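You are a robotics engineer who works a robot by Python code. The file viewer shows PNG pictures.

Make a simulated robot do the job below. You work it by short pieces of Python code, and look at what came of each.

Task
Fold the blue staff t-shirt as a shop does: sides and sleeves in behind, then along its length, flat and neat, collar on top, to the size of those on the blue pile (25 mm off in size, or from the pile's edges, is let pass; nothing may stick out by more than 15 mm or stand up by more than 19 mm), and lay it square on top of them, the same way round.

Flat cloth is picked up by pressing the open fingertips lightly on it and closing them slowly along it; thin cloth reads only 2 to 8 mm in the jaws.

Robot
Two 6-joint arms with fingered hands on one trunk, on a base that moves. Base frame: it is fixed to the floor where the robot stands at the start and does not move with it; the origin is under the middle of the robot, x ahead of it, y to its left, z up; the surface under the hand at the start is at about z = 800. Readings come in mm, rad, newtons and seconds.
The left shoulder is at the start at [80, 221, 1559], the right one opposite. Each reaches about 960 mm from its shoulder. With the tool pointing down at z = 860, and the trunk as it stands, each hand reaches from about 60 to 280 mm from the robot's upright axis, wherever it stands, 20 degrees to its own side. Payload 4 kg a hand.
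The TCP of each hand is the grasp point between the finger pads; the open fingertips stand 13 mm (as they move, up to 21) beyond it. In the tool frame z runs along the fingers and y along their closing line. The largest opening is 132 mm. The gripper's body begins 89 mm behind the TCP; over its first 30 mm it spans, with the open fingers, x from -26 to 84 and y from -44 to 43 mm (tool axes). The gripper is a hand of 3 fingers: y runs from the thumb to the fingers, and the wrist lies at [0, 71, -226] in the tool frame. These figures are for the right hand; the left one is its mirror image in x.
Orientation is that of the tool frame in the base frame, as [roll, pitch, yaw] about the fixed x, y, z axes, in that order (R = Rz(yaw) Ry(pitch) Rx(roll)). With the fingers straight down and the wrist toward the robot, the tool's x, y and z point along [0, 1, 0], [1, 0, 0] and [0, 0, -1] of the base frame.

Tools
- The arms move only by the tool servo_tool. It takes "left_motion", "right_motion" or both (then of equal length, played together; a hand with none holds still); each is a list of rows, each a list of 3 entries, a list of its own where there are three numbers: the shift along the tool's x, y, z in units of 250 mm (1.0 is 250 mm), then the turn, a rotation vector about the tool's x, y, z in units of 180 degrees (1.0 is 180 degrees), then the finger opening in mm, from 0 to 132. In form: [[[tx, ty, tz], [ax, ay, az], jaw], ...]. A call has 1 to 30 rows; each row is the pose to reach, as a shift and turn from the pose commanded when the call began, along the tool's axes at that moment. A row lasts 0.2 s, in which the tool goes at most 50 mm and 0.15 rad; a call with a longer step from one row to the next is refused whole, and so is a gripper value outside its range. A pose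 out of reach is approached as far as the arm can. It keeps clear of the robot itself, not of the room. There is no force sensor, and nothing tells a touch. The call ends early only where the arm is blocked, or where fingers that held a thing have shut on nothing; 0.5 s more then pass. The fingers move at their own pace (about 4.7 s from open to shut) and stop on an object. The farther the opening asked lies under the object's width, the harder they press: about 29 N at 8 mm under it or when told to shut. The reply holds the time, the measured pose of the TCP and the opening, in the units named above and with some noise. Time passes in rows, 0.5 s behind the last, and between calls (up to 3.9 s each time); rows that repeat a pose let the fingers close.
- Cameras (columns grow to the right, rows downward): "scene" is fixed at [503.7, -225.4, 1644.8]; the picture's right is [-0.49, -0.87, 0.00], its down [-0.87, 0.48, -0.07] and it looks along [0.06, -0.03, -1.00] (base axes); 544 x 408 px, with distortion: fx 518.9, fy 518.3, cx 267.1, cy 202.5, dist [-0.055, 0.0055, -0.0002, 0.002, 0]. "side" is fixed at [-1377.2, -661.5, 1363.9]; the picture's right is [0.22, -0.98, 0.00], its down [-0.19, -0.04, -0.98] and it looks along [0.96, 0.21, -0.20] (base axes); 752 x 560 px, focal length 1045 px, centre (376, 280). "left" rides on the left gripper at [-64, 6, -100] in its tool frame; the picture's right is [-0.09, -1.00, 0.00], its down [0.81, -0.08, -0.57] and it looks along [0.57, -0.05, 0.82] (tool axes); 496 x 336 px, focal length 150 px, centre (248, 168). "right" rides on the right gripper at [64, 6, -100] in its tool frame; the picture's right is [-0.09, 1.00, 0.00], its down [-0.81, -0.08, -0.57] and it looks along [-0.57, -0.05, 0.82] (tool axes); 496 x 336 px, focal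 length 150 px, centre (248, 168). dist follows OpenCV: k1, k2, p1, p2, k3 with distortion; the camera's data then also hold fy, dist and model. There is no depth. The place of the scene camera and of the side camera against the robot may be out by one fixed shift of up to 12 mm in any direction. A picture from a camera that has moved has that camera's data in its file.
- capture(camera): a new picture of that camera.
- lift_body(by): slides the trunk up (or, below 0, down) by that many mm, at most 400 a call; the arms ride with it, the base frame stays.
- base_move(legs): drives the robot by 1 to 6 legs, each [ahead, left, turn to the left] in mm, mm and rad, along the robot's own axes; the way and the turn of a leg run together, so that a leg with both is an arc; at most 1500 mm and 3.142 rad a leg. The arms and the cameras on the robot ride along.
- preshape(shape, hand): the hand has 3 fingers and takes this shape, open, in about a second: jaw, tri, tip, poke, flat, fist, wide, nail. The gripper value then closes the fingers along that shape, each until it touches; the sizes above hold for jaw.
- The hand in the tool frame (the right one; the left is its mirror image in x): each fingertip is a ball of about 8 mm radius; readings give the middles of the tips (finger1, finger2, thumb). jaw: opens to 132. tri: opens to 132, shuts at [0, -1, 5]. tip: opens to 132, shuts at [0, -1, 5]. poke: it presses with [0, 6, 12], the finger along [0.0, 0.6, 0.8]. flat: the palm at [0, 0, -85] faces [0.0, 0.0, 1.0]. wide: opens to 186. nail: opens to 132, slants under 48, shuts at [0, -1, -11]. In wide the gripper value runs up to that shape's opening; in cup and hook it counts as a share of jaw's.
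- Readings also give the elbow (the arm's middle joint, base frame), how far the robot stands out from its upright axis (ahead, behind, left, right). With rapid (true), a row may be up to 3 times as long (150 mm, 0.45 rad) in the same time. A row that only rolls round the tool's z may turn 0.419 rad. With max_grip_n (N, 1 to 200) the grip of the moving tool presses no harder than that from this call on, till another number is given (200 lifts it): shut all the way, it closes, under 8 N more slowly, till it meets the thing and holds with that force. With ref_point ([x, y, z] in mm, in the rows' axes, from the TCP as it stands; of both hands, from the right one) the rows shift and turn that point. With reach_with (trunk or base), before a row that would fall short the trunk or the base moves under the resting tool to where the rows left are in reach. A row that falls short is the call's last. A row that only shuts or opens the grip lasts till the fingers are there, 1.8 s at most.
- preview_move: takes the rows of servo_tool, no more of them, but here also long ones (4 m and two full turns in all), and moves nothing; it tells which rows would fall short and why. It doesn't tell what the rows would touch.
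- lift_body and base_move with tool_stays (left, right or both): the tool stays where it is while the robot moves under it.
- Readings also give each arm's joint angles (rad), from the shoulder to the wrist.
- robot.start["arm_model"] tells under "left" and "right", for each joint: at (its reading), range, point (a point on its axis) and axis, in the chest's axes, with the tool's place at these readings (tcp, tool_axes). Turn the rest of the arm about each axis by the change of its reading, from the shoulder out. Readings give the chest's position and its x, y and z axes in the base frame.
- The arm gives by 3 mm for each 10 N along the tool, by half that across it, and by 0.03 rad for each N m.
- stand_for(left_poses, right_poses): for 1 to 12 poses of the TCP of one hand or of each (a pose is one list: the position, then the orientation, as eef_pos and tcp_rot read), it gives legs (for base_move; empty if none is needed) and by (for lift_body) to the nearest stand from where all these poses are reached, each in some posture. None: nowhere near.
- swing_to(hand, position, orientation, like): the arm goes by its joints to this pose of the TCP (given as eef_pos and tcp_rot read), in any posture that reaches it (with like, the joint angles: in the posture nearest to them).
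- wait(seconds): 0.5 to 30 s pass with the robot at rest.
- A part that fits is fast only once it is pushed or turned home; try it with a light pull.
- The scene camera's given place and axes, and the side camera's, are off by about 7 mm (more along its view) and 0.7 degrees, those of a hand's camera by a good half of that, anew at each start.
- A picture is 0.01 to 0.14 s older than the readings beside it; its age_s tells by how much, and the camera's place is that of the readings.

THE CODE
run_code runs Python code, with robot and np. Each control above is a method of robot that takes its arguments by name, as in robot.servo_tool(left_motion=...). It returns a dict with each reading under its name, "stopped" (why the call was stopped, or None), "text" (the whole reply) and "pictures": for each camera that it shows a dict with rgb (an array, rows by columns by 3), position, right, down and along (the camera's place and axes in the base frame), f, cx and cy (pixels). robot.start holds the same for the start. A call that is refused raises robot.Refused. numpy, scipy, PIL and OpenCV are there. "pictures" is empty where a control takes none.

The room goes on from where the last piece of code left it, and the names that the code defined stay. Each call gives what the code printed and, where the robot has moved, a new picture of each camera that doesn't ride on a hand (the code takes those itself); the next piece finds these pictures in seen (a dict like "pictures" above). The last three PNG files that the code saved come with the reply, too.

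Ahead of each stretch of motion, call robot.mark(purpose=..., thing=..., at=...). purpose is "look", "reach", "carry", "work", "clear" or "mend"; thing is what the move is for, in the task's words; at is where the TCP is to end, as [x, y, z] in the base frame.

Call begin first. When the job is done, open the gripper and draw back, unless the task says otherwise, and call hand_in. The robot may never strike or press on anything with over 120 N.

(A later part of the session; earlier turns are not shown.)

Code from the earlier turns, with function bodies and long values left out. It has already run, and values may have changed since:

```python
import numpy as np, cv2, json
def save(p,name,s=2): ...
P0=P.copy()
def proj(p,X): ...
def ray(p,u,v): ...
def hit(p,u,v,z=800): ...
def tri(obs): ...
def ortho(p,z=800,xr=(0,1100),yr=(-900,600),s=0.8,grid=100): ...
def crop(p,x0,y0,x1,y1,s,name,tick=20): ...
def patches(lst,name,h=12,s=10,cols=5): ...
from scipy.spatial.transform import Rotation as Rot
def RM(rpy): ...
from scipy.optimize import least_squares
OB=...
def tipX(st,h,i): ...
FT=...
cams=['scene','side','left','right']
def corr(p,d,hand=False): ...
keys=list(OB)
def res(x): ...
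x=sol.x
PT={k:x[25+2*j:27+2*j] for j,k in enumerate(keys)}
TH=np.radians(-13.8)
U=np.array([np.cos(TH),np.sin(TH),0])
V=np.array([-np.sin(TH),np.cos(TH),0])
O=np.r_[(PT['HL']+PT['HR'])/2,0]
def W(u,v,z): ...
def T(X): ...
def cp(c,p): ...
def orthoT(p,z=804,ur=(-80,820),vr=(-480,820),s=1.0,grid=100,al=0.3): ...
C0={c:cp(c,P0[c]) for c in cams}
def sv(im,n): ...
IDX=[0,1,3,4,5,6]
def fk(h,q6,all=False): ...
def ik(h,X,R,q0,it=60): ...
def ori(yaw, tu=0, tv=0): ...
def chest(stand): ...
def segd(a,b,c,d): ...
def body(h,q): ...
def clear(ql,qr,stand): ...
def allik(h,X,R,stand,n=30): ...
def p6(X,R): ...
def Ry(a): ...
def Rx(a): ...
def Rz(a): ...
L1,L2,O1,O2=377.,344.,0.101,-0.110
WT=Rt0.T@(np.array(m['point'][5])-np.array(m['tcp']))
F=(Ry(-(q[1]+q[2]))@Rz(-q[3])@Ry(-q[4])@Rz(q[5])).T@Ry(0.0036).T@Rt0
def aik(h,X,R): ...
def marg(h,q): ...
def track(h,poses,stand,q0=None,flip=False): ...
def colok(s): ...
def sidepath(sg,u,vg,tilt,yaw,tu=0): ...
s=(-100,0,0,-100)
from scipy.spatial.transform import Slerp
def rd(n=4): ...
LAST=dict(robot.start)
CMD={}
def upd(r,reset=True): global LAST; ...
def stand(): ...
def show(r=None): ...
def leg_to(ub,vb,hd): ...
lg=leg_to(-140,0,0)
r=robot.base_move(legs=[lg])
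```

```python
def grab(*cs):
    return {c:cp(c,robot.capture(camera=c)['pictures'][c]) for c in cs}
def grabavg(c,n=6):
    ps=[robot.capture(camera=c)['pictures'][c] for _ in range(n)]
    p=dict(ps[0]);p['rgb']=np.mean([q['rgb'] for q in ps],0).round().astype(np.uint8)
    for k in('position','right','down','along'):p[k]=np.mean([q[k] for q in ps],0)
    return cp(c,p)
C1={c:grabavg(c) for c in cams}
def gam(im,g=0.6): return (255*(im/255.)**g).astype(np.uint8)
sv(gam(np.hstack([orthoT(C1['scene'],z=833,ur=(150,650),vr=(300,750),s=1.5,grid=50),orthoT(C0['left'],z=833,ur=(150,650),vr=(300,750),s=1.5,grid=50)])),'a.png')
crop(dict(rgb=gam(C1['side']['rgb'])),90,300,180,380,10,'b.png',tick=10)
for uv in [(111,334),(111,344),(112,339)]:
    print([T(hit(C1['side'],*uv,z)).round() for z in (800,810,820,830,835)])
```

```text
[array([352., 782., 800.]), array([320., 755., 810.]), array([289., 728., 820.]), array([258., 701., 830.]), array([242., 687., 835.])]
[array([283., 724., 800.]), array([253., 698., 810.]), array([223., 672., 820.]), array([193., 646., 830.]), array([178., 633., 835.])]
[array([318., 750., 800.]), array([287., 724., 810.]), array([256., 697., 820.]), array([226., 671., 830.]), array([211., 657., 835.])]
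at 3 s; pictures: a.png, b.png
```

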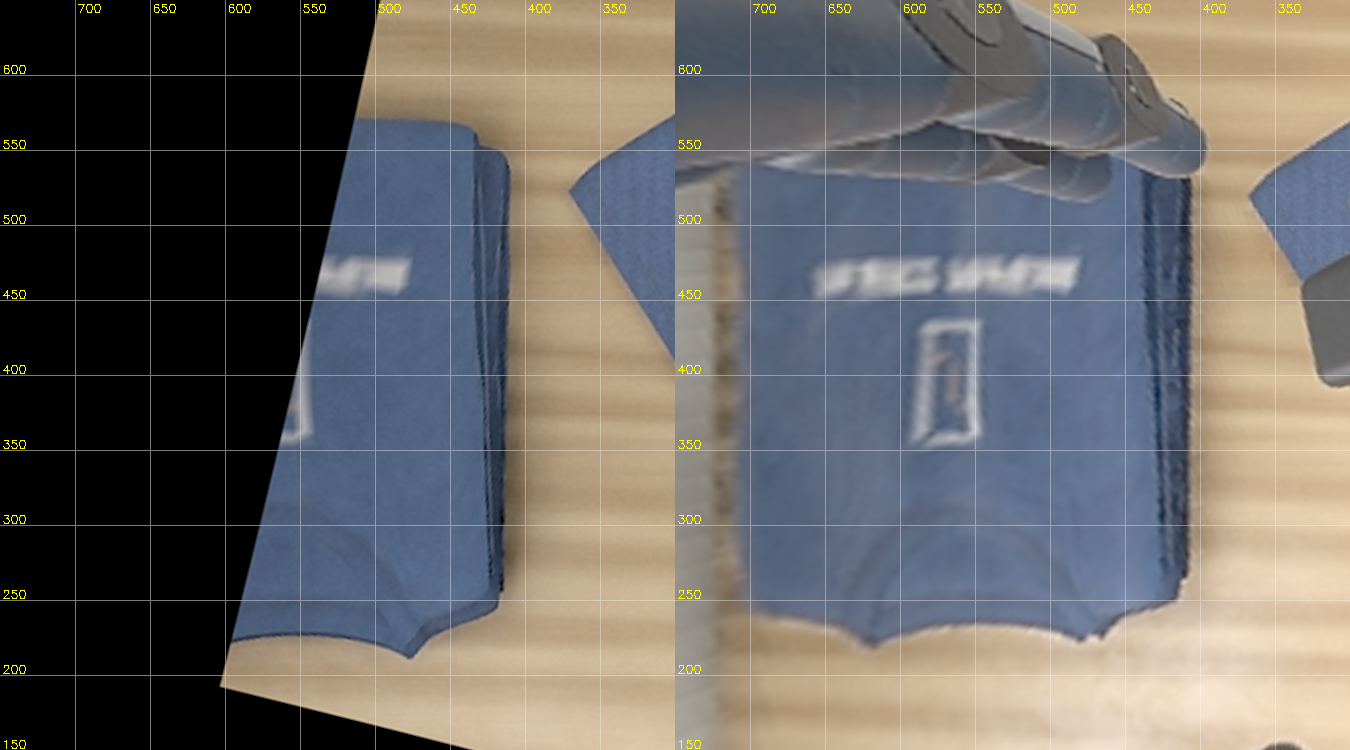

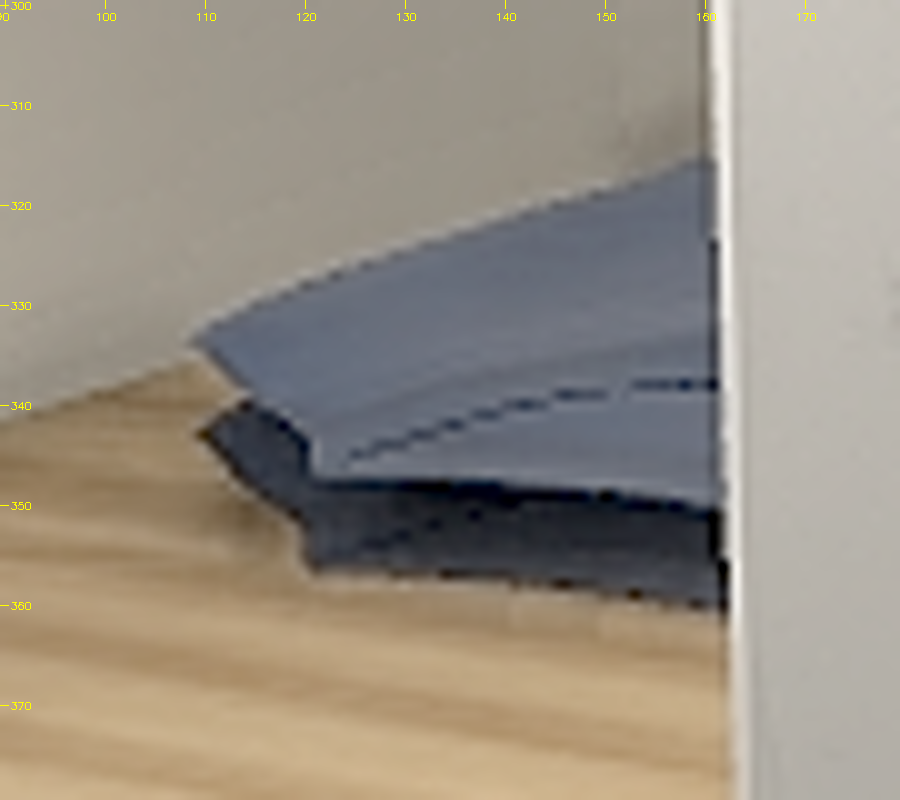

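```python
from scipy.interpolate import CubicSpline, PchipInterpolator
def interp(keys,n,ease=True,ts=None):
    # keys: list of (X,R,jaw); returns n poses after the first key
    Xs=np.array([k[0] for k in keys]);Rs=Rot.from_matrix([k[1] for k in keys]);J=[k[2] for k in keys]
    if ts is None:
        d=np.maximum(np.maximum(np.linalg.norm(np.diff(Xs,axis=0),axis=1)/50,(Rs[:-1].inv()*Rs[1:]).magnitude()/0.15),1e-3);ts=np.r_[0,np.cumsum(d)]/d.sum()
    s=np.arange(1,n+1)/n
    if ease:
        w=np.minimum(1,np.minimum(np.arange(n)+1,n-np.arange(n))/2.5);s=np.cumsum(w)/w.sum()
    s=np.clip(s,0,ts[-1])
    Xi=PchipInterpolator(ts,Xs)(s);Ri=Slerp(ts,Rs)(s).as_matrix();Ji=np.interp(s,ts,J)
    return [(Xi[i],Ri[i],float(Ji[i])) for i in range(n)]
def rows(h,ps):
    X0,R0,_=CMD[h]
    return [[(R0.T@(X-X0)/250).tolist(),(Rot.from_matrix(R0.T@R).as_rotvec()/np.pi).tolist(),float(np.clip(j,0,132))] for X,R,j in ps]
def steps(h,ps):
    a=[CMD[h]]+ps
    return round(max(np.linalg.norm(p[0]-q[0]) for p,q in zip(a,a[1:])),1),round(max(Rot.from_matrix(p[1].T@q[1]).magnitude() for p,q in zip(a,a[1:])),3)
def qnow(h): return np.array([LAST[h+'_joint angles'][i] for i in IDX])
def check(L=None,Rr=None,s=None,prev=True,verbose=False):
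    s=s or stand();n=len(L or Rr);Q={}
    for h,ps in (('left',L),('right',Rr)):
        t=track(h,[p[:2] for p in (ps or [CMD[h]]*n)],s,qnow(h));Q[h]=t
        if ps:
            print(h,'steps',steps(h,ps),'margins',None if t is None else np.round([marg(h,q) for q in t[1]],2).tolist(), None if t is None else ('dq',np.abs(np.diff(t[1],axis=0)).max().round(2) if n>1 else 0))
            if verbose and t: print(t[1].round(2))
    if Q['left'] and Q['right']: print('clear arms/column/wall',clear(Q['left'][1],Q['right'][1],s))
    if prev:
        kw={h+'_motion':rows(h,ps) for h,ps in (('left',L),('right',Rr)) if ps}
        print(robot.preview_move(**kw)['text'])
def go(L=None,Rr=None,quiet=False,**k):
    kw={h+'_motion':rows(h,ps) for h,ps in (('left',L),('right',Rr)) if ps}
    r=robot.servo_tool(**kw,**k);upd(r,False)
    for h,ps in (('left',L),('right',Rr)):
        if ps: CMD[h]=ps[-1]
    if r['stopped']: print('STOPPED',r['text'])
    if not quiet: show()
    return r
OP=42.
L=interp([CMD['left'],(W(450,120,1030),ori(55),85),(W(510,326,1015),ori(90),OP)],19)
Rr=interp([CMD['right'],(W(270,-110,960),ori(-45),90),(W(40,212,1015),ori(-90),OP)],19)
for P_ in (L,Rr):
    for i in range(19): P_[i]=(P_[i][0],P_[i][1],max(OP,132-5.3*(i+1)))
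check(L,Rr,verbose=True)
```

```text
left steps (np.float64(33.8), 0.092) margins [0.0, -0.02, -0.06, -0.08, -0.08, -0.08, -0.08, -0.07, -0.06, -0.04, -0.02, -0.01, 0.02, 0.05, 0.08, 0.12, 0.17, 0.21, 0.24] ('dq', np.float64(0.22))
[[-0.49  0.97  0.35  0.36 -1.94  0.56]
 [-0.47  0.86  0.58  0.4  -2.02  0.65]
 [-0.44  0.78  0.73  0.45 -2.07  0.74]
 [-0.4   0.71  0.85  0.49 -2.08  0.83]
 [-0.36  0.66  0.94  0.53 -2.09  0.9 ]
 [-0.32  0.62  1.01  0.56 -2.09  0.97]
 [-0.28  0.58  1.08  0.59 -2.09  1.04]
 [-0.23  0.55  1.13  0.62 -2.08  1.09]
 [-0.19  0.52  1.17  0.64 -2.06  1.15]
 [-0.14  0.5   1.21  0.65 -2.05  1.19]
 [-0.09  0.48  1.24  0.67 -2.03  1.24]
 [-0.04  0.46  1.26  0.68 -2.01  1.27]
 [ 0.02  0.46  1.26  0.68 -1.99  1.3 ]
 [ 0.07  0.47  1.24  0.69 -1.96  1.32]
 [ 0.13  0.49  1.2   0.69 -1.93  1.33]
 [ 0.19  0.52  1.14  0.69 -1.89  1.34]
 [ 0.24  0.56  1.07  0.68 -1.84  1.34]
 [ 0.28  0.6   0.99  0.68 -1.79  1.34]
 [ 0.3   0.63  0.94  0.68 -1.77  1.34]]
right steps (np.float64(41.9), 0.114) margins [-0.06, -0.14, -0.19, -0.21, -0.2, -0.16, -0.1, -0.02, 0.06, 0.15, 0.26, 0.37, 0.49, 0.57, 0.58, 0.53, 0.34, 0.2, 0.13] ('dq', np.float64(0.19))
[[ 0.    0.62  0.74  0.04 -2.07  0.05]
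 [-0.    0.51  0.93  0.11 -2.14  0.17]
 [-0.01  0.4   1.12  0.22 -2.19  0.33]
 [-0.03  0.3   1.27  0.32 -2.21  0.5 ]
 [-0.05  0.21  1.41  0.43 -2.2   0.68]
 [-0.09  0.12  1.52  0.52 -2.17  0.86]
 [-0.13  0.05  1.63  0.59 -2.1   1.03]
 [-0.18 -0.02  1.72  0.65 -2.03  1.19]
 [-0.25 -0.08  1.79  0.69 -1.95  1.32]
 [-0.34 -0.14  1.85  0.71 -1.86  1.46]
 [-0.44 -0.18  1.91  0.72 -1.75  1.6 ]
 [-0.56 -0.21  1.95  0.7  -1.64  1.75]
 [-0.69 -0.23  1.98  0.67 -1.52  1.91]
 [-0.82 -0.22  1.99  0.61 -1.41  2.09]
 [-0.96 -0.2   1.99  0.53 -1.31  2.28]
 [-1.08 -0.16  1.97  0.43 -1.24  2.47]
 [-1.2  -0.1   1.93  0.32 -1.19  2.66]
 [-1.28 -0.04  1.88  0.22 -1.17  2.8 ]
 [-1.31 -0.    1.85  0.18 -1.16  2.87]]
clear arms/column/wall (-1, 115, 112)
left hand would fall short: row 2, 3, 4, 5, 6, 7, 8, 9, 10, 11, 12, 13, 14, 15, 16, 17, 18, 19 (row 2: joint 5 at its end (1 is at the shoulder); short by 8.0 mm and 0.035 rad; another posture of the arm reaches the last pose; with reach_with the robot looks for a place from which the rows are in reach)
right hand would fall short: row 1, 2, 3, 4, 5, 6, 7, 8, 9, 10, 11, 12, 13, 14, 15, 16, 17, 18, 19 (row 1: joint 5 at its end (1 is at the shoulder); short by 12.0 mm and 0.035 rad; another posture of the arm reaches the last pose; with reach_with the robot looks for a place from which the rows are in reach)
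left fingertips at the last pose, as now bent (base frame): [[748.0, -16.0, 1011.0], [724.0, -11.0, 1011.0], [701.0, -158.0, 1013.0]]
right fingertips at the last pose, as now bent (base frame): [[229.0, -160.0, 1011.0], [206.0, -155.0, 1011.0], [253.0, -13.0, 1012.0]]
at 3 s; pictures: scene, side
```

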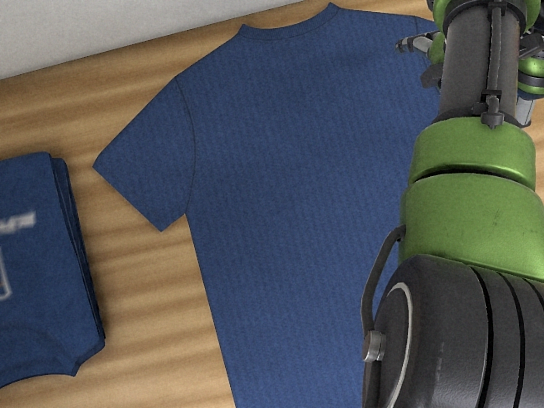

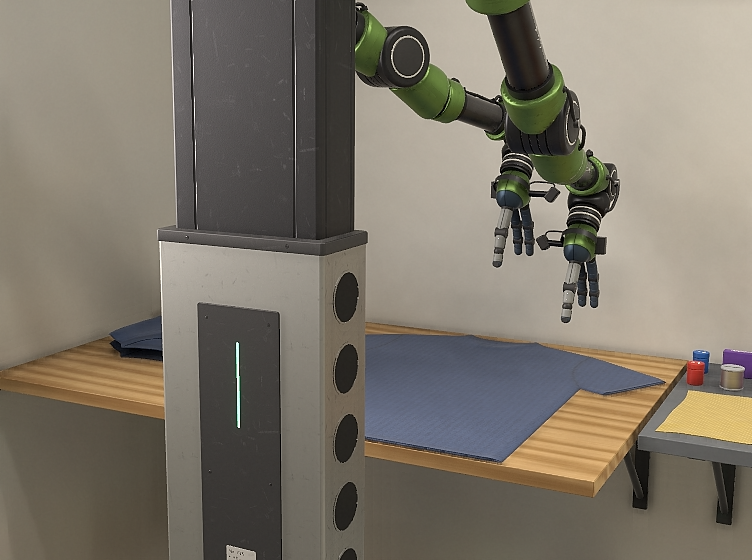

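```python
def jpath(h,keys,n,w=None,s=None,jaw=None,rate=5.3):
    s=s or stand();c,Rc=chest(s)
    keys=[CMD[h]]+keys
    qs=[qnow(h)]+list(track(h,[k[:2] for k in keys[1:]],s,qnow(h))[1])
    qs=np.array(qs)
    def F_(q): X,R=fk(h,q);return c+Rc@X,Rc@R
    eX=np.array([k[0]-F_(q)[0] for k,q in zip(keys,qs)]);eR=np.array([Rot.from_matrix(k[1]@F_(q)[1].T).as_rotvec() for k,q in zip(keys,qs)])
    d=np.linalg.norm(np.diff(qs,axis=0),axis=1);ts=np.r_[0,np.cumsum(d)]/d.sum()
    f=PchipInterpolator(ts,np.hstack([qs,eX,eR]))
    def pose(t): a=f(t);X,R=F_(a[:6]);return X+a[6:9],Rot.from_rotvec(a[9:]).as_matrix()@R
    tt=np.linspace(0,1,120);pp=[pose(t) for t in tt];qq=f(tt)[:,:6]
    dl=[max(np.linalg.norm(a[0]-b[0])/50,Rot.from_matrix(a[1].T@b[1]).magnitude()/0.15,np.abs(x-y).max()/0.25) for a,b,x,y in zip(pp,pp[1:],qq,qq[1:])]
    cl=np.r_[0,np.cumsum(dl)]/np.sum(dl)
    if w is None: w=np.minimum(1,np.minimum(np.arange(n)+1,n-np.arange(n))/2.5)
    sl=np.cumsum(w)/np.sum(w);j0=CMD[h][2];j1=keys[-1][2]
    return [(*pose(np.interp(x,cl,tt)),float(j0+np.clip(j1-j0,-rate*(i+1),rate*(i+1)))) for i,x in enumerate(sl)]
L=jpath('left',[(W(510,326,1015),ori(90),OP)],19,w=np.r_[.5,np.ones(12),.8,.6,.4,.3,.2,.1])
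Rr=jpath('right',[(W(250,-120,950),ori(-70,8),0),(W(40,212,1015),ori(-90),OP)],19)
check(L,Rr);print([T(p[0]).round().tolist() for p in L]);print([T(p[0]).round().tolist() for p in Rr])
```

```text
left steps (np.float64(31.2), 0.106) margins None None
right steps (np.float64(50.6), 0.152) margins [0.0, 0.02, 0.05, 0.08, 0.12, 0.17, 0.21, 0.26, 0.31, 0.37, 0.44, 0.52, 0.59, 0.65, 0.5, 0.37, 0.26, 0.17, 0.13] ('dq', np.float64(0.25))
every row is in reach
left fingertips at the last pose, as now bent (base frame): [[748.0, -16.0, 1011.0], [724.0, -11.0, 1011.0], [701.0, -158.0, 1013.0]]
right fingertips at the last pose, as now bent (base frame): [[229.0, -160.0, 1011.0], [206.0, -155.0, 1011.0], [253.0, -13.0, 1012.0]]
[[460.0, -85.0, 1032.0], [476.0, -58.0, 1028.0], [490.0, -31.0, 1026.0], [503.0, -3.0, 1023.0], [514.0, 26.0, 1021.0], [522.0, 55.0, 1019.0], [529.0, 85.0, 1017.0], [534.0, 115.0, 1016.0], [537.0, 144.0, 1015.0], [537.0, 174.0, 1014.0], [536.0, 203.0, 1013.0], [533.0, 232.0, 1013.0], [528.0, 261.0, 1013.0], [523.0, 283.0, 1014.0], [519.0, 299.0, 1014.0], [515.0, 310.0, 1014.0], [513.0, 318.0, 1015.0], [511.0, 323.0, 1015.0], [510.0, 326.0, 1015.0]]
[[453.0, -217.0, 931.0], [434.0, -202.0, 913.0], [406.0, -184.0, 900.0], [376.0, -168.0, 899.0], [343.0, -153.0, 906.0], [312.0, -142.0, 919.0], [285.0, -133.0, 934.0], [265.0, -126.0, 945.0], [252.0, -121.0, 950.0], [244.0, -113.0, 949.0], [228.0, -87.0, 949.0], [206.0, -44.0, 951.0], [184.0, 2.0, 955.0], [160.0, 46.0, 962.0], [135.0, 89.0, 972.0], [108.0, 130.0, 983.0], [78.0, 169.0, 996.0], [53.0, 198.0, 1008.0], [40.0, 212.0, 1015.0]]
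at 3 s; pictures: scene, side
```

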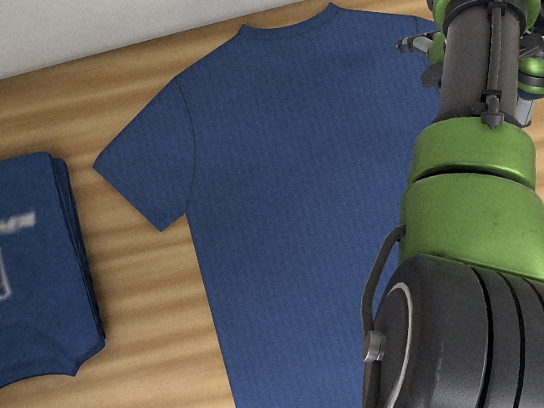

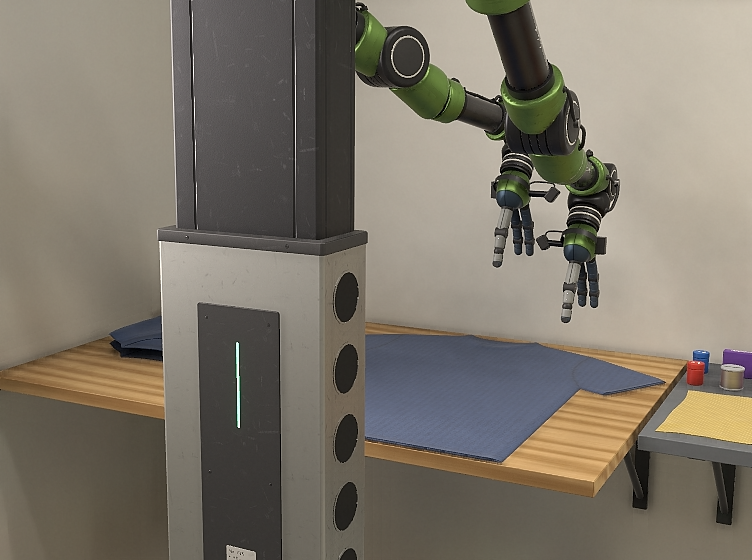

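```python
def chest(stand):
    ub,vb,hd,dz=stand
    R=Rz(TH+np.radians(hd));return W(ub,vb,0)+R@np.array([5.7,-0.6,1558.6-2.8+dz]),R@Ry(0.003)
for h in CMD:
    c,Rc=chest(stand());X,R=fk(h,qnow(h));print(h,(c+Rc@X-CMD[h][0]).round(1))
n=21
L=jpath('left',[(W(510,326,1015),ori(90),OP)],n,w=np.r_[.5,np.ones(12),.8,.7,.6,.5,.4,.3,.2,.1])
Rr=jpath('right',[(W(40,212,1015),ori(-90),OP)],n)
check(L,Rr);print([T(p[0]).round().tolist() for p in Rr])
```

```text
left [-0.3  1.8  0.1]
right [0.5 1.  1.2]
left steps (np.float64(28.8), 0.098) margins None None
right steps (np.float64(68.3), 0.086) margins [0.0, 0.04, 0.09, 0.15, 0.2, 0.26, 0.32, 0.38, 0.45, 0.51, 0.58, 0.49, 0.36, 0.22, 0.08, -0.05, -0.18, -0.31, -0.44, -0.55, -0.6] ('dq', np.float64(0.16))
right hand would fall short: row 11, 12, 13, 14, 15, 16, 17, 18, 19, 20, 21 (row 11: the arm would meet the robot's body; short by 41.0 mm and 0.052 rad; another posture of the arm reaches the last pose; with reach_with the robot looks for a place from which the rows are in reach)
left fingertips at the last pose, as now bent (base frame): [[748.0, -16.0, 1011.0], [724.0, -11.0, 1011.0], [701.0, -158.0, 1013.0]]
right fingertips at the last pose, as now bent (base frame): [[229.0, -160.0, 1011.0], [206.0, -155.0, 1011.0], [253.0, -13.0, 1012.0]]
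[[448.0, -241.0, 925.0], [416.0, -271.0, 892.0], [371.0, -303.0, 853.0], [319.0, -329.0, 817.0], [261.0, -346.0, 785.0], [199.0, -353.0, 757.0], [135.0, -349.0, 733.0], [71.0, -332.0, 716.0], [10.0, -304.0, 705.0], [-45.0, -264.0, 702.0], [-91.0, -214.0, 706.0], [-125.0, -156.0, 717.0], [-146.0, -94.0, 736.0], [-152.0, -31.0, 762.0], [-146.0, 29.0, 793.0], [-127.0, 84.0, 830.0], [-97.0, 130.0, 870.0], [-60.0, 168.0, 913.0], [-17.0, 194.0, 959.0], [21.0, 208.0, 996.0], [40.0, 212.0, 1015.0]]
at 3 s; pictures: scene, side
```

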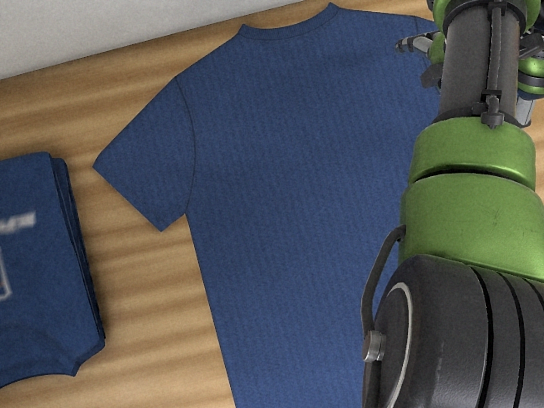

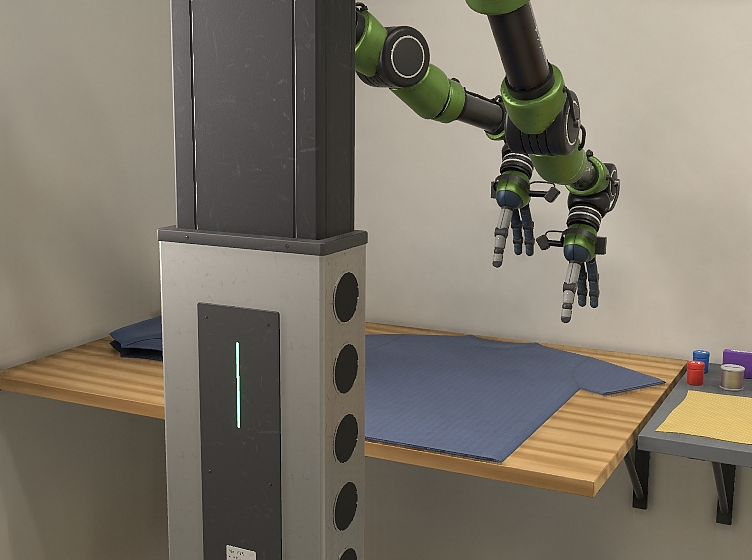

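```python
def aik(h,X,R):
    sg=1 if h=='left' else -1
    w=X+R@WT-np.array([74.3,sg*220.8+1.5,0.4]);out=[]
    az=np.arctan2(w[1],w[0]);r=np.hypot(w[0],w[1])
    D=np.hypot(r,w[2]);c=(D*D-L1*L1-L2*L2)/(2*L1*L2)
    if c>1.006 or c<-1: return []
    b=np.arccos(min(c,1));a=np.arctan2(r,-w[2])-np.arctan2(L2*np.sin(b),L1+L2*np.cos(b))
    q2=a-O1;q4=a+b-O2-q2
    M=(Rz(az)@Ry(-(q2+q4))).T@R@F.T
    for s in (1,-1):
        be=s*np.arccos(np.clip(M[2,2],-1,1));al=np.arctan2(s*M[1,2],s*M[0,2]);ga=np.arctan2(s*M[2,1],-s*M[2,0])
        out.append(np.array([sg*az,q2,q4,sg*al,-be,sg*ga]))
    return out
def setjaw(ps,j0,j1,rate=5.3,start=0): return [(p[0],p[1],float(j0+np.clip(j1-j0,-rate*max(0,i+1-start),rate*max(0,i+1-start)))) for i,p in enumerate(ps)]
n=20
L=setjaw(interp([CMD['left'],(W(485,110,1022),ori(50,10),0),(W(510,326,1015),ori(90),OP)],16),132,OP)
L=setjaw(L+[L[-1]]*4,132,OP)
Rr=setjaw(interp([CMD['right'],(W(370,-140,955),ori(-35,20),0),(W(200,30,985),ori(-72,14),0),(W(40,212,1015),ori(-90),OP)],n),132,OP)
check(L,Rr)
```

```text
left steps (np.float64(35.6), 0.112) margins [0.05, -0.01, -0.03, -0.03, -0.02, 0.0, 0.03, 0.06, 0.09, 0.1, 0.12, 0.14, 0.16, 0.19, 0.22, 0.23, 0.23, 0.23, 0.23, 0.23] ('dq', np.float64(0.21))
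right steps (np.float64(42.9), 0.117) margins [-0.05, -0.07, -0.08, -0.06, -0.01, 0.06, 0.14, 0.18, 0.25, 0.33, 0.44, 0.56, 0.56, 0.56, 0.56, 0.58, 0.46, 0.3, 0.19, 0.13] ('dq', np.float64(0.2))
clear arms/column/wall (8, 115, 112)
left hand would fall short: row 3, 4, 5, 6 (row 3: joint 5 at its end (1 is at the shoulder); short by 25.0 mm and 0.105 rad; another posture of the arm reaches the last pose; with reach_with the robot looks for a place from which the rows are in reach)
right hand would fall short: row 1, 2, 3, 4, 5, 6, 7, 8, 9, 10, 11, 12, 13, 14, 15, 16, 17, 18, 19, 20 (row 1: joint 5 at its end (1 is at the shoulder); short by 5.0 mm and 0.035 rad; another posture of the arm reaches the last pose; with reach_with the robot looks for a place from which the rows are in reach)
left fingertips at the last pose, as now bent (base frame): [[748.0, -16.0, 1011.0], [724.0, -11.0, 1011.0], [701.0, -158.0, 1013.0]]
right fingertips at the last pose, as now bent (base frame): [[229.0, -160.0, 1011.0], [206.0, -155.0, 1011.0], [253.0, -13.0, 1012.0]]
at 3 s; pictures: scene, side
```

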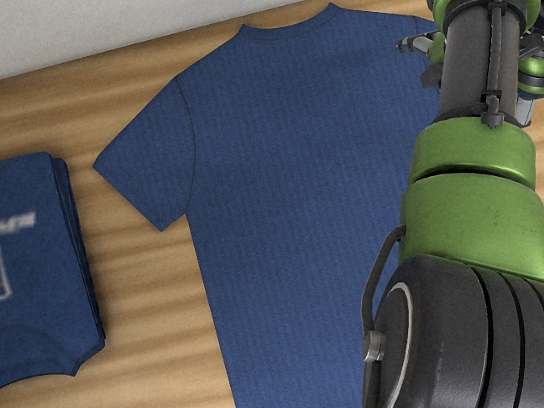

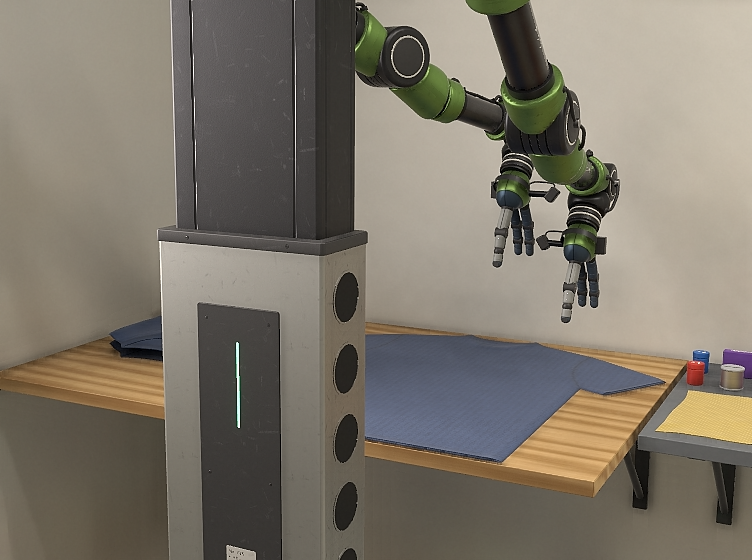

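```python
n=20
L=jpath('left',[(W(510,326,1015),ori(90),OP)],n,w=np.r_[.5,np.ones(11),.8,.7,.6,.5,.4,.3,.2,.1])
Rr=jpath('right',[(W(40,212,1015),ori(-90),OP)],n)
check(L,Rr);print([T(p[0]).round().tolist() for p in Rr])
ql=track('left',[p[:2] for p in L],stand(),qnow('left'))[1];qr=track('right',[p[:2] for p in Rr],stand(),qnow('right'))[1]
print([clear([a],[b],stand())[0] for a,b in zip(ql,qr)])
```

```text
left steps (np.float64(30.7), 0.104) margins None None
right steps (np.float64(41.2), 0.124) margins [-0.0, 0.03, 0.08, 0.13, 0.18, 0.23, 0.28, 0.33, 0.39, 0.44, 0.49, 0.53, 0.58, 0.62, 0.67, 0.56, 0.42, 0.29, 0.19, 0.13] ('dq', np.float64(0.18))
right hand would fall short: row 2, 3, 4 (row 2: the arm would meet the other arm; short by 14.0 mm and 0.07 rad; another posture of the arm reaches the last pose; with reach_with the robot looks for a place from which the rows are in reach)
left fingertips at the last pose, as now bent (base frame): [[748.0, -16.0, 1011.0], [724.0, -11.0, 1011.0], [701.0, -158.0, 1013.0]]
right fingertips at the last pose, as now bent (base frame): [[229.0, -160.0, 1011.0], [206.0, -155.0, 1011.0], [253.0, -13.0, 1012.0]]
[[465.0, -215.0, 940.0], [472.0, -194.0, 937.0], [477.0, -166.0, 936.0], [477.0, -137.0, 936.0], [473.0, -106.0, 939.0], [464.0, -73.0, 942.0], [449.0, -41.0, 947.0], [429.0, -8.0, 952.0], [403.0, 24.0, 956.0], [374.0, 53.0, 961.0], [343.0, 79.0, 965.0], [310.0, 103.0, 968.0], [275.0, 125.0, 972.0], [239.0, 144.0, 977.0], [202.0, 162.0, 981.0], [164.0, 177.0, 987.0], [126.0, 191.0, 994.0], [87.0, 202.0, 1003.0], [56.0, 209.0, 1011.0], [40.0, 212.0, 1015.0]]
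Traceback (most recent call last):
  File "code20", line 6, in <module>
    ql=track('left',[p[:2] for p in L],stand(),qnow('left'))[1];qr=track('right',[p[:2] for p in Rr],stand(),qnow('right'))[1]
       ~~~~~~~~~~~~~~~~~~~~~~~~~~~~~~~~~~~~~~~~~~~~~~~~~~~~~^^^
TypeError: 'NoneType' object is not subscriptable
at 3 s; pictures: scene, side
```

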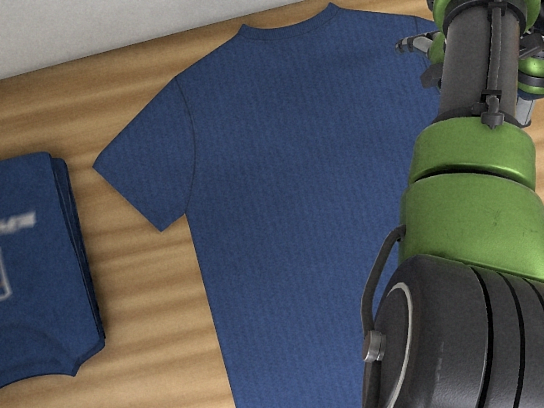

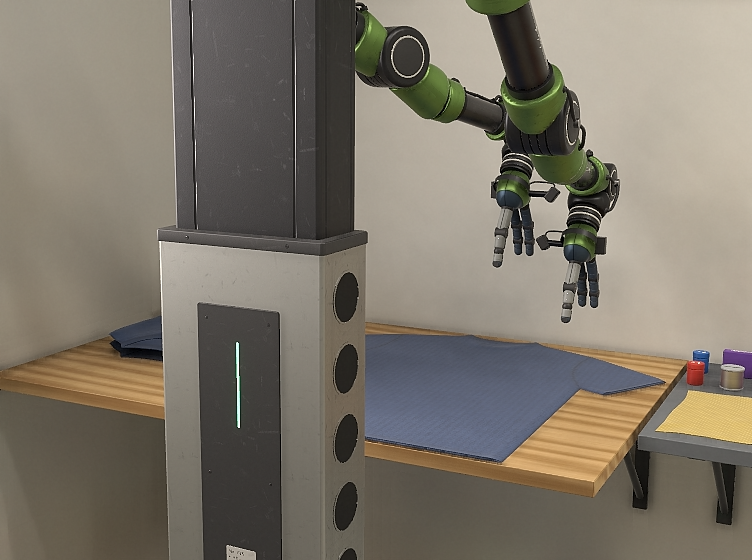

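```python
_a2=aik
def aik(h,X,R):
    o=_a2(h,X,R)
    if o: return o
    sg=1 if h=='left' else -1
    w=X+R@WT-np.array([74.3,sg*220.8+1.5,0.4])
    return _a2(h,X-3*w/np.linalg.norm(w),R)
def okprev(L=None,Rr=None):
    t=robot.preview_move(**{h+'_motion':rows(h,ps) for h,ps in (('left',L),('right',Rr)) if ps})['text']
    if 'every row is in reach' not in t: print(t);return False
    return True
n=21
L=jpath('left',[(W(510,326,1015),ori(90),OP)],n,w=np.r_[.6,np.ones(9),.9,.8,.7,.6,.5,.4,.3,.25,.2,.15,.1])
Rr=jpath('right',[(W(40,212,1015),ori(-90),OP)],n,w=np.r_[.05,.15,.3,.5,.75,np.ones(14),.7,.35])
check(L,Rr,prev=False)
if okprev(L,Rr):
    robot.mark(purpose='reach',thing='blue staff t-shirt, left sleeve and left hem corner',at=W(510,326,820).tolist())
    go(L,Rr)
    C2={c:grabavg(c,4) for c in ('left','right')}
    save(C2['left'],'l.png');save(C2['right'],'r.png')
```

```text
left steps (np.float64(31.9), 0.109) margins [-0.01, -0.14, -0.01, 0.06, 0.12, 0.15, 0.16, 0.17, 0.18, 0.18, 0.19, 0.2, 0.21, 0.21, 0.22, 0.22, 0.23, 0.23, 0.23, 0.23, 0.23] ('dq', np.float64(0.13))
right steps (np.float64(45.2), 0.135) margins [-0.02, -0.01, 0.0, 0.03, 0.07, 0.12, 0.17, 0.23, 0.28, 0.34, 0.4, 0.46, 0.51, 0.56, 0.61, 0.66, 0.58, 0.43, 0.28, 0.18, 0.13] ('dq', np.float64(0.2))
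clear arms/column/wall (11, 125, 68)
t 8.1 stopped None stand [-135.8   -2.1    0.     0. ]
  left [ 506.7  329.6 1016.4] cmd [ 510.  326. 1015.] rot err [ 0.004  0.002 -0.001] grip 41.0 q [ 0.31  0.62  0.97  0.68 -1.78  1.34]
     tips [[518.8, 358.3, 1010.9], [494.9, 358.6, 1011.3], [506.9, 299.8, 1012.7]] tz [5.4, 5.0, 3.8]
  right [  37.7  213.8 1015.5] cmd [  40.  212. 1015.] rot err [-0.002  0.002 -0.002] grip 40.9 q [-1.32 -0.    1.86  0.17 -1.18  2.88]
     tips [[50.2, 185.4, 1011.0], [26.0, 184.8, 1010.7], [38.0, 244.5, 1011.4]] tz [4.6, 4.8, 4.1]
at 8 s; pictures: scene, side, l.png, r.png
```

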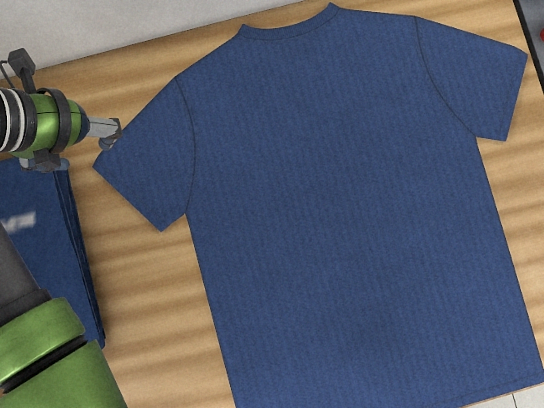

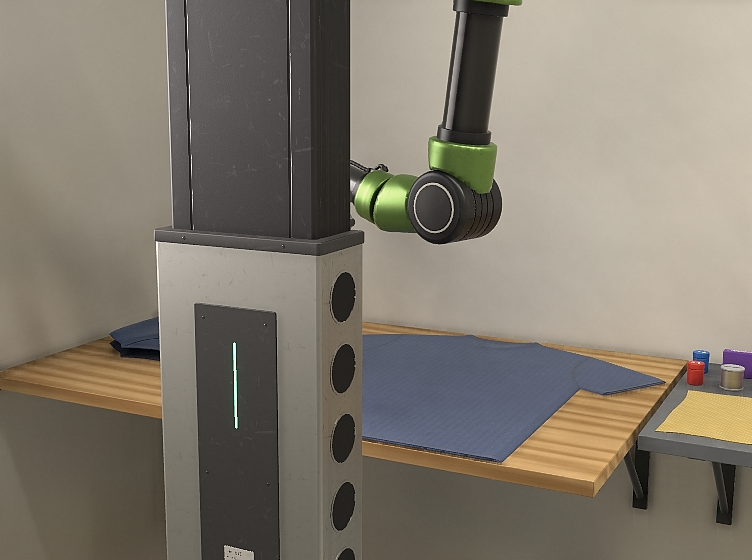

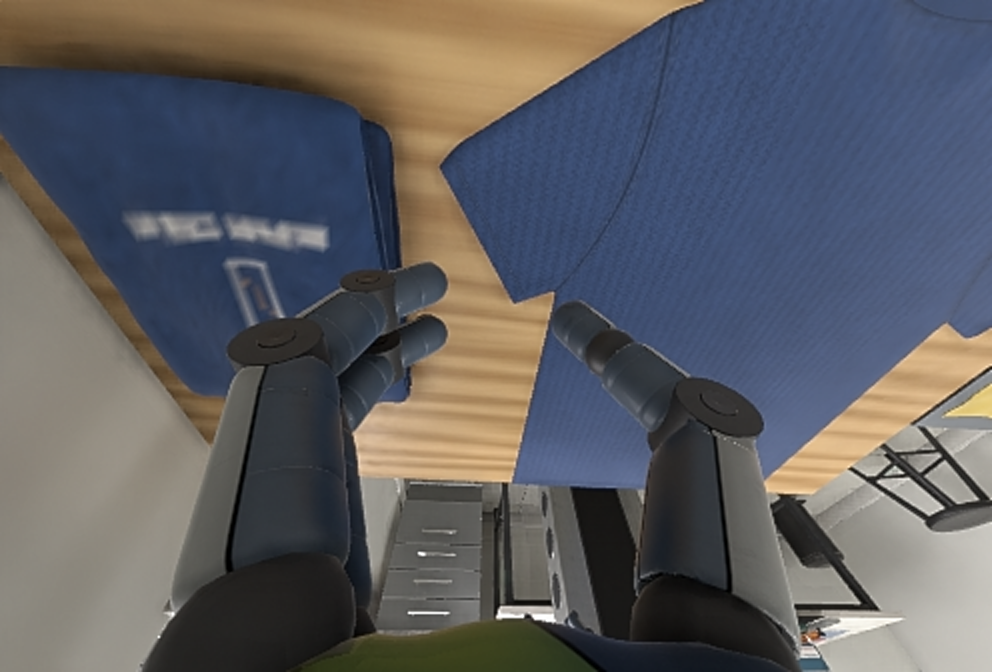

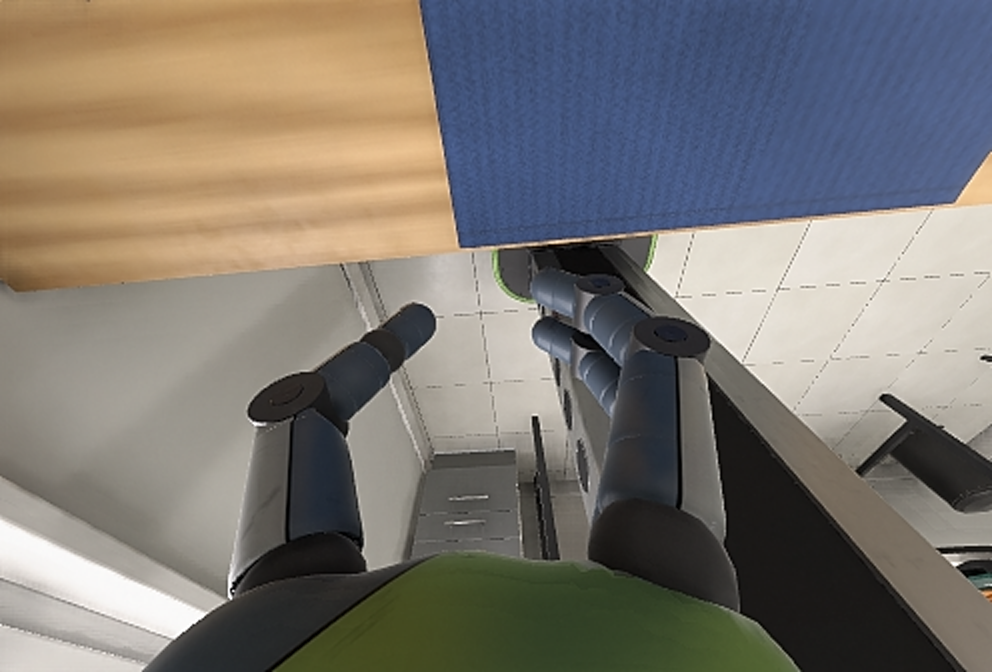

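```python
sv(gam(np.hstack([orthoT(C2['left'],z=833,ur=(150,650),vr=(350,780),s=1.5,grid=50),orthoT(C2['left'],z=804,ur=(250,750),vr=(0,430),s=1.5,grid=50)])),'a.png')
sv(gam(orthoT(C2['right'],z=804,ur=(-60,200),vr=(-300,400),s=1.5,grid=50)),'b.png')
for k,(c,uv) in {'SLt':('left',(220,83)),'SLo':('left',(257,151)),'AL':('left',(277.5,146)),'HL':('left',(256.5,241)),'HL ':('right',(229.5,123.3)),'HR':('right',(476.5,101))}.items():
    print(k,T(hit(C2[c],*uv,804)).round(1),T(PT[k.strip()]).round(1))
for uv in [(170,133),(212,222),(180,133)]: print('floor',T(hit(C2['right'],*uv,0)).round())
```

```text
SLt [532.5 379.8 804. ] [529.5 380.3   0. ]
SLo [399.3 294.9 804. ] [396. 296.   0.]
AL [416.5 249.3 804. ] [414.9 249.    0. ]
HL [  4.1 246.  804. ] [ -0.9 247.1   0. ]
HL  [  2.9 254.6 804. ] [ -0.9 247.1   0. ]
HR [   3.2 -231.6  804. ] [   0.9 -247.1    0. ]
floor [-291.  852.    0.]
floor [-1437.   783.     0.]
floor [-298.  775.    0.]
at 8 s; pictures: a.png, b.png
```

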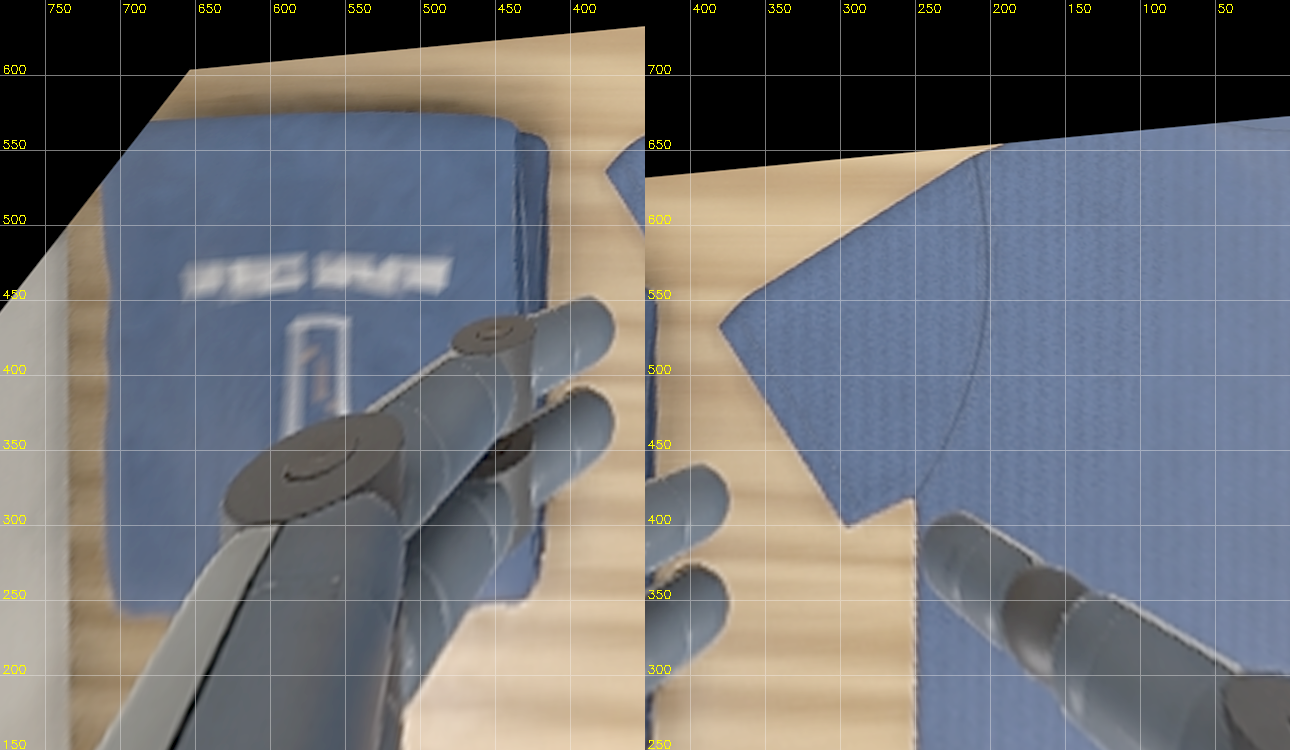

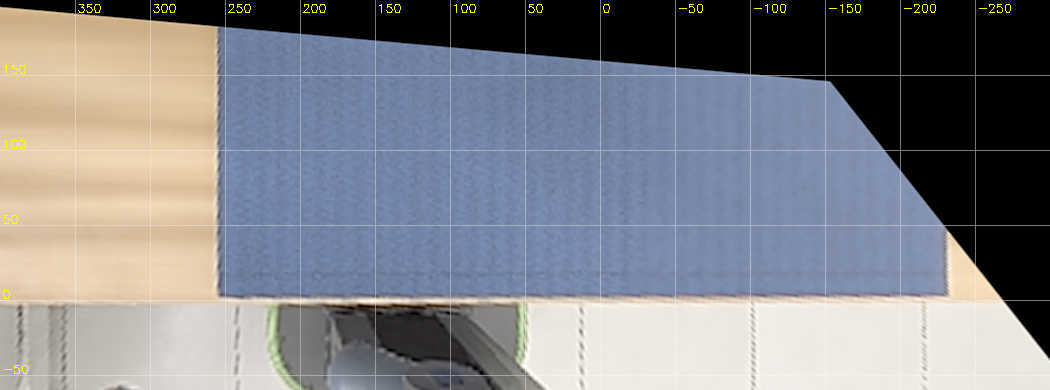

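```python
def rawavg(c,n=8):
    ps=[robot.capture(camera=c)['pictures'][c] for _ in range(n)]
    p=dict(ps[0]);p['rgb']=np.mean([q['rgb'] for q in ps],0).round().astype(np.uint8)
    for k in('position','right','down','along'):p[k]=np.mean([q[k] for q in ps],0)
    print(c,np.std([q['position'] for q in ps],0).round(2),np.std([q['along'] for q in ps],0).round(4))
    return p
P2={c:rawavg(c) for c in cams};ST2=LAST
O2={'SLt':{'left':(220,83),'scene':(93,165)},'SLo':{'left':(257,151)},'AL':{'left':(277.5,146)},'HL':{'left':(256.5,241),'right':(229.5,123.3)},'HR':{'right':(476.5,101),'scene':(544,383)},
'AR':{'left':(473,162)},'SRo':{'left':(485,168.5)},'ShL':{'left':(336,7),'scene':(175,77)}}
Lp=[(k+' '+c,P2[c],*uv) for k in O2 for c,uv in O2[k].items()]
patches(Lp,'a.png',cols=6)
Lp=[]
for h in ['left','right']:
    for i in range(3):
        Lp.append((h[0]+str(i),P2[h],*proj(P2[h],tipX(ST2,h,i))))
for i in range(3): Lp.append(('l%d scene'%i,P2['scene'],*proj(cp('scene',P2['scene']),tipX(ST2,'left',i))))
patches(Lp,'b.png',h=20,s=7,cols=5)
```

```text
scene [0. 0. 0.] [0. 0. 0.]
side [0. 0. 0.] [0. 0. 0.]
left [0. 0. 0.] [0. 0. 0.]
right [0. 0. 0.] [0. 0. 0.]
at 8 s; pictures: a.png, b.png
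```

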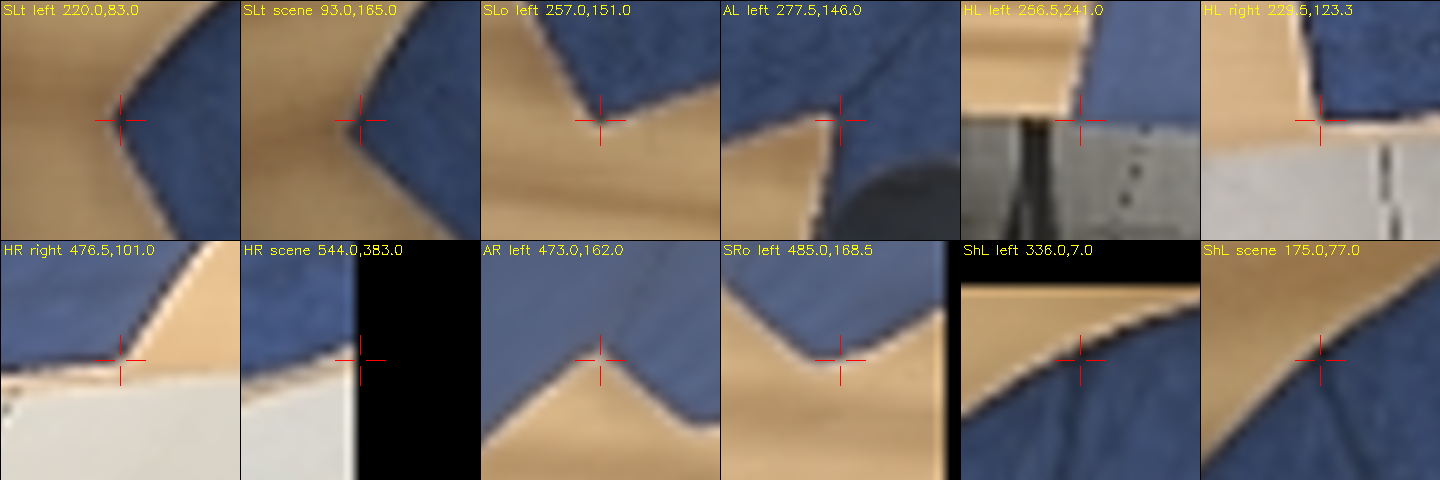

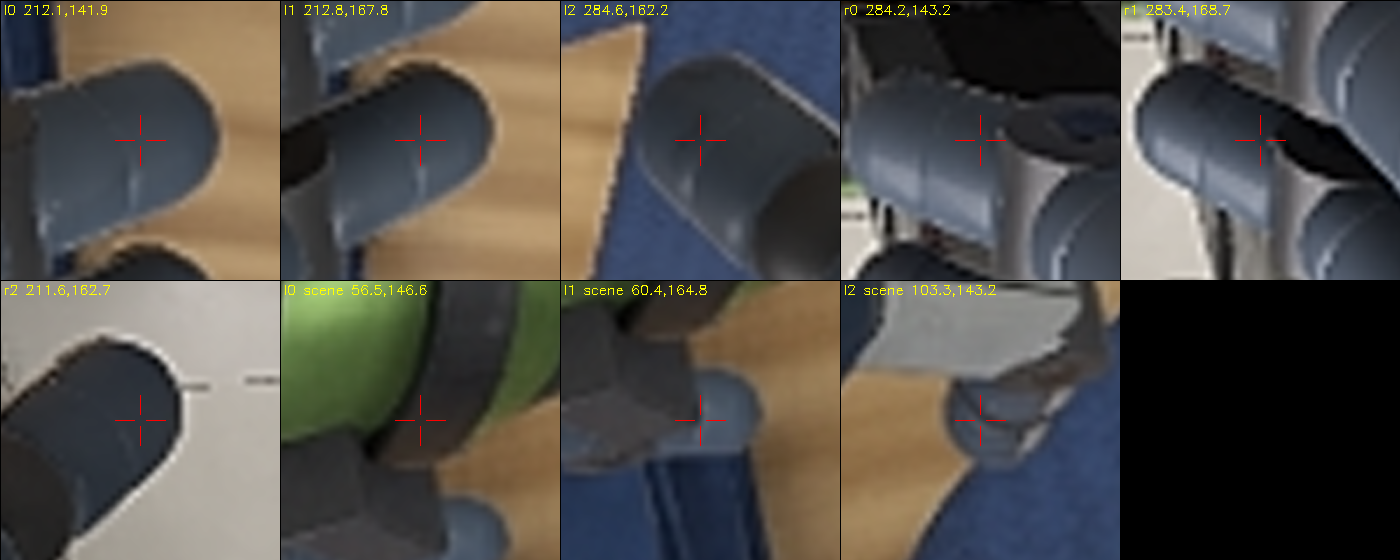

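```python
O2={'SLt':{'left':(219.3,83),'scene':(91.7,165.8)},'SLo':{'left':(257,151.5)},'AL':{'left':(277,145.3)},'HL':{'left':(256,240.8),'right':(229.4,123.4)},'HR':{'right':(476.6,101.3),'scene':(546.5,381)},
'AR':{'left':(473,160.7)},'SRo':{'left':(483.7,169.2)},'ShL':{'left':(335.5,6.3),'scene':(174.5,76.7)}}
OBS=[(k,c,P0[c],uv,1.5 if k.startswith('Sh') and c=='side' else 0.6) for k in OB for c,uv in OB[k].items()]+[(k,c,P2[c],uv,1.5 if (k,c)==('HR','scene') else 0.6) for k in O2 for c,uv in O2[k].items()]
FT2=[(c,P0[c],X,uv,s) for c,X,uv,s in FT]
for h,uvs in (('left',[(213,141),(213.8,166.1),(285.9,160.2)]),('right',[(276.2,143),(275.5,167.3),(207.3,161.3)])):
    for i,uv in enumerate(uvs): FT2.append((h,P2[h],tipX(ST2,h,i),uv,1.3))
FT2+=[('scene',P2['scene'],tipX(ST2,'left',1),(62,164),1.0),('scene',P2['scene'],tipX(ST2,'left',2),(105,143.5),1.0)]
def res(x):
    D={c:x[6*i:6*i+6] for i,c in enumerate(cams)};z=x[24];r=[]
    for k,c,p,uv,s in OBS:
        j=keys.index(k);r+=list((proj(corr(p,D[c]),np.array([*x[25+2*j:27+2*j],z]))-uv)/s)
    for c,p,X,uv,s in FT2: r+=list((proj(corr(p,D[c]),X)-uv)/s)
    for i,c in enumerate(cams):
        r+=list(x[6*i:6*i+3]/(8 if i<2 else 3.5));r+=list(x[6*i+3:6*i+6]/(0.01 if i<2 else 0.007))
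    return np.array(r)
sol=least_squares(res,x,x_scale='jac');x=sol.x
cov=np.linalg.inv(sol.jac.T@sol.jac);print(sol.cost,len(sol.fun),np.abs(sol.fun).max(),'z',x[24],cov[24,24]**.5)
for i,o in enumerate(OBS):
    if np.abs(sol.fun[2*i:2*i+2]).max()>1.8: print(o[0],o[1],sol.fun[2*i:2*i+2].round(1))
CORR={c:x[6*i:6*i+6].copy() for i,c in enumerate(cams)}
for c in cams: print(c,np.round(CORR[c],4))
PT={k:x[25+2*j:27+2*j].copy() for j,k in enumerate(keys)}
for k in PT: print(k,T(PT[k])[:2].round(1))
```

```text
34.282406348556385 136 2.5876457734154696 z 802.8433921166492 0.7454156492728103
SLo side [0.9 2.2]
SRo side [-0.   2.6]
scene [ 1.0284 -3.5399 -2.908   0.0154  0.0064 -0.0078]
side [ 4.3600e-01  6.8525e+00  7.7701e+00  9.1000e-03 -9.0000e-04 -4.6000e-03]
left [-0.8027  0.5794  1.1542 -0.0055  0.0016  0.0048]
right [ 4.7042e+00  1.6555e+00 -6.7901e+00  3.7000e-03  3.5000e-03  8.0000e-04]
HL [  2.6 249.6]
HR [   3.1 -246. ]
AL [417.9 251.7]
AR [ 418.  -247.4]
SLo [398.  297.7]
SLt [532.2 382.4]
SRo [ 398.6 -295.4]
SRt [ 533.5 -377.5]
CL [705.7  77.9]
CR [704.4 -74. ]
ShL [644.6 213.8]
ShR [ 645.9 -205.2]
at 8 s; pictures: none, as the robot has not moved
```

```python
O=O+3*U+2*V
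robot.mark(purpose='reach',thing='blue staff t-shirt, left sleeve and left hem corner',at=W(510,326,815).tolist())
r=robot.lift_body(by=-150);upd(r)
for h in CMD: CMD[h]=(CMD[h][0],CMD[h][1],OP)
show()
C3=grab('left','right')
sv(gam(np.hstack([orthoT(C3['left'],z=803,ur=(380,620),vr=(200,440),s=2.5,grid=20),orthoT(C3['right'],z=803,ur=(-60,180),vr=(100,340),s=2.5,grid=20)])),'a.png')
```

```text
t 10.7 stopped None stand [-138.8   -4.1    0.  -149.7]
  left [502.7 327.8 866.6] cmd [502.7 327.8 866.6] rot err [0. 0. 0.] grip 41.0 q [ 0.31  0.62  0.97  0.68 -1.78  1.34]
     tips [[514.8, 356.4, 861.0], [490.9, 356.7, 861.5], [503.0, 297.9, 863.0]] tz [5.4, 5.0, 3.8]
  right [ 34.2 211.6 866.2] cmd [ 34.2 211.6 866.2] rot err [0. 0. 0.] grip 40.9 q [-1.32 -0.    1.86  0.17 -1.18  2.88]
     tips [[46.7, 183.2, 861.7], [22.5, 182.6, 861.4], [34.5, 242.2, 862.1]] tz [4.6, 4.8, 4.1]
at 11 s; pictures: scene, side, a.png
```

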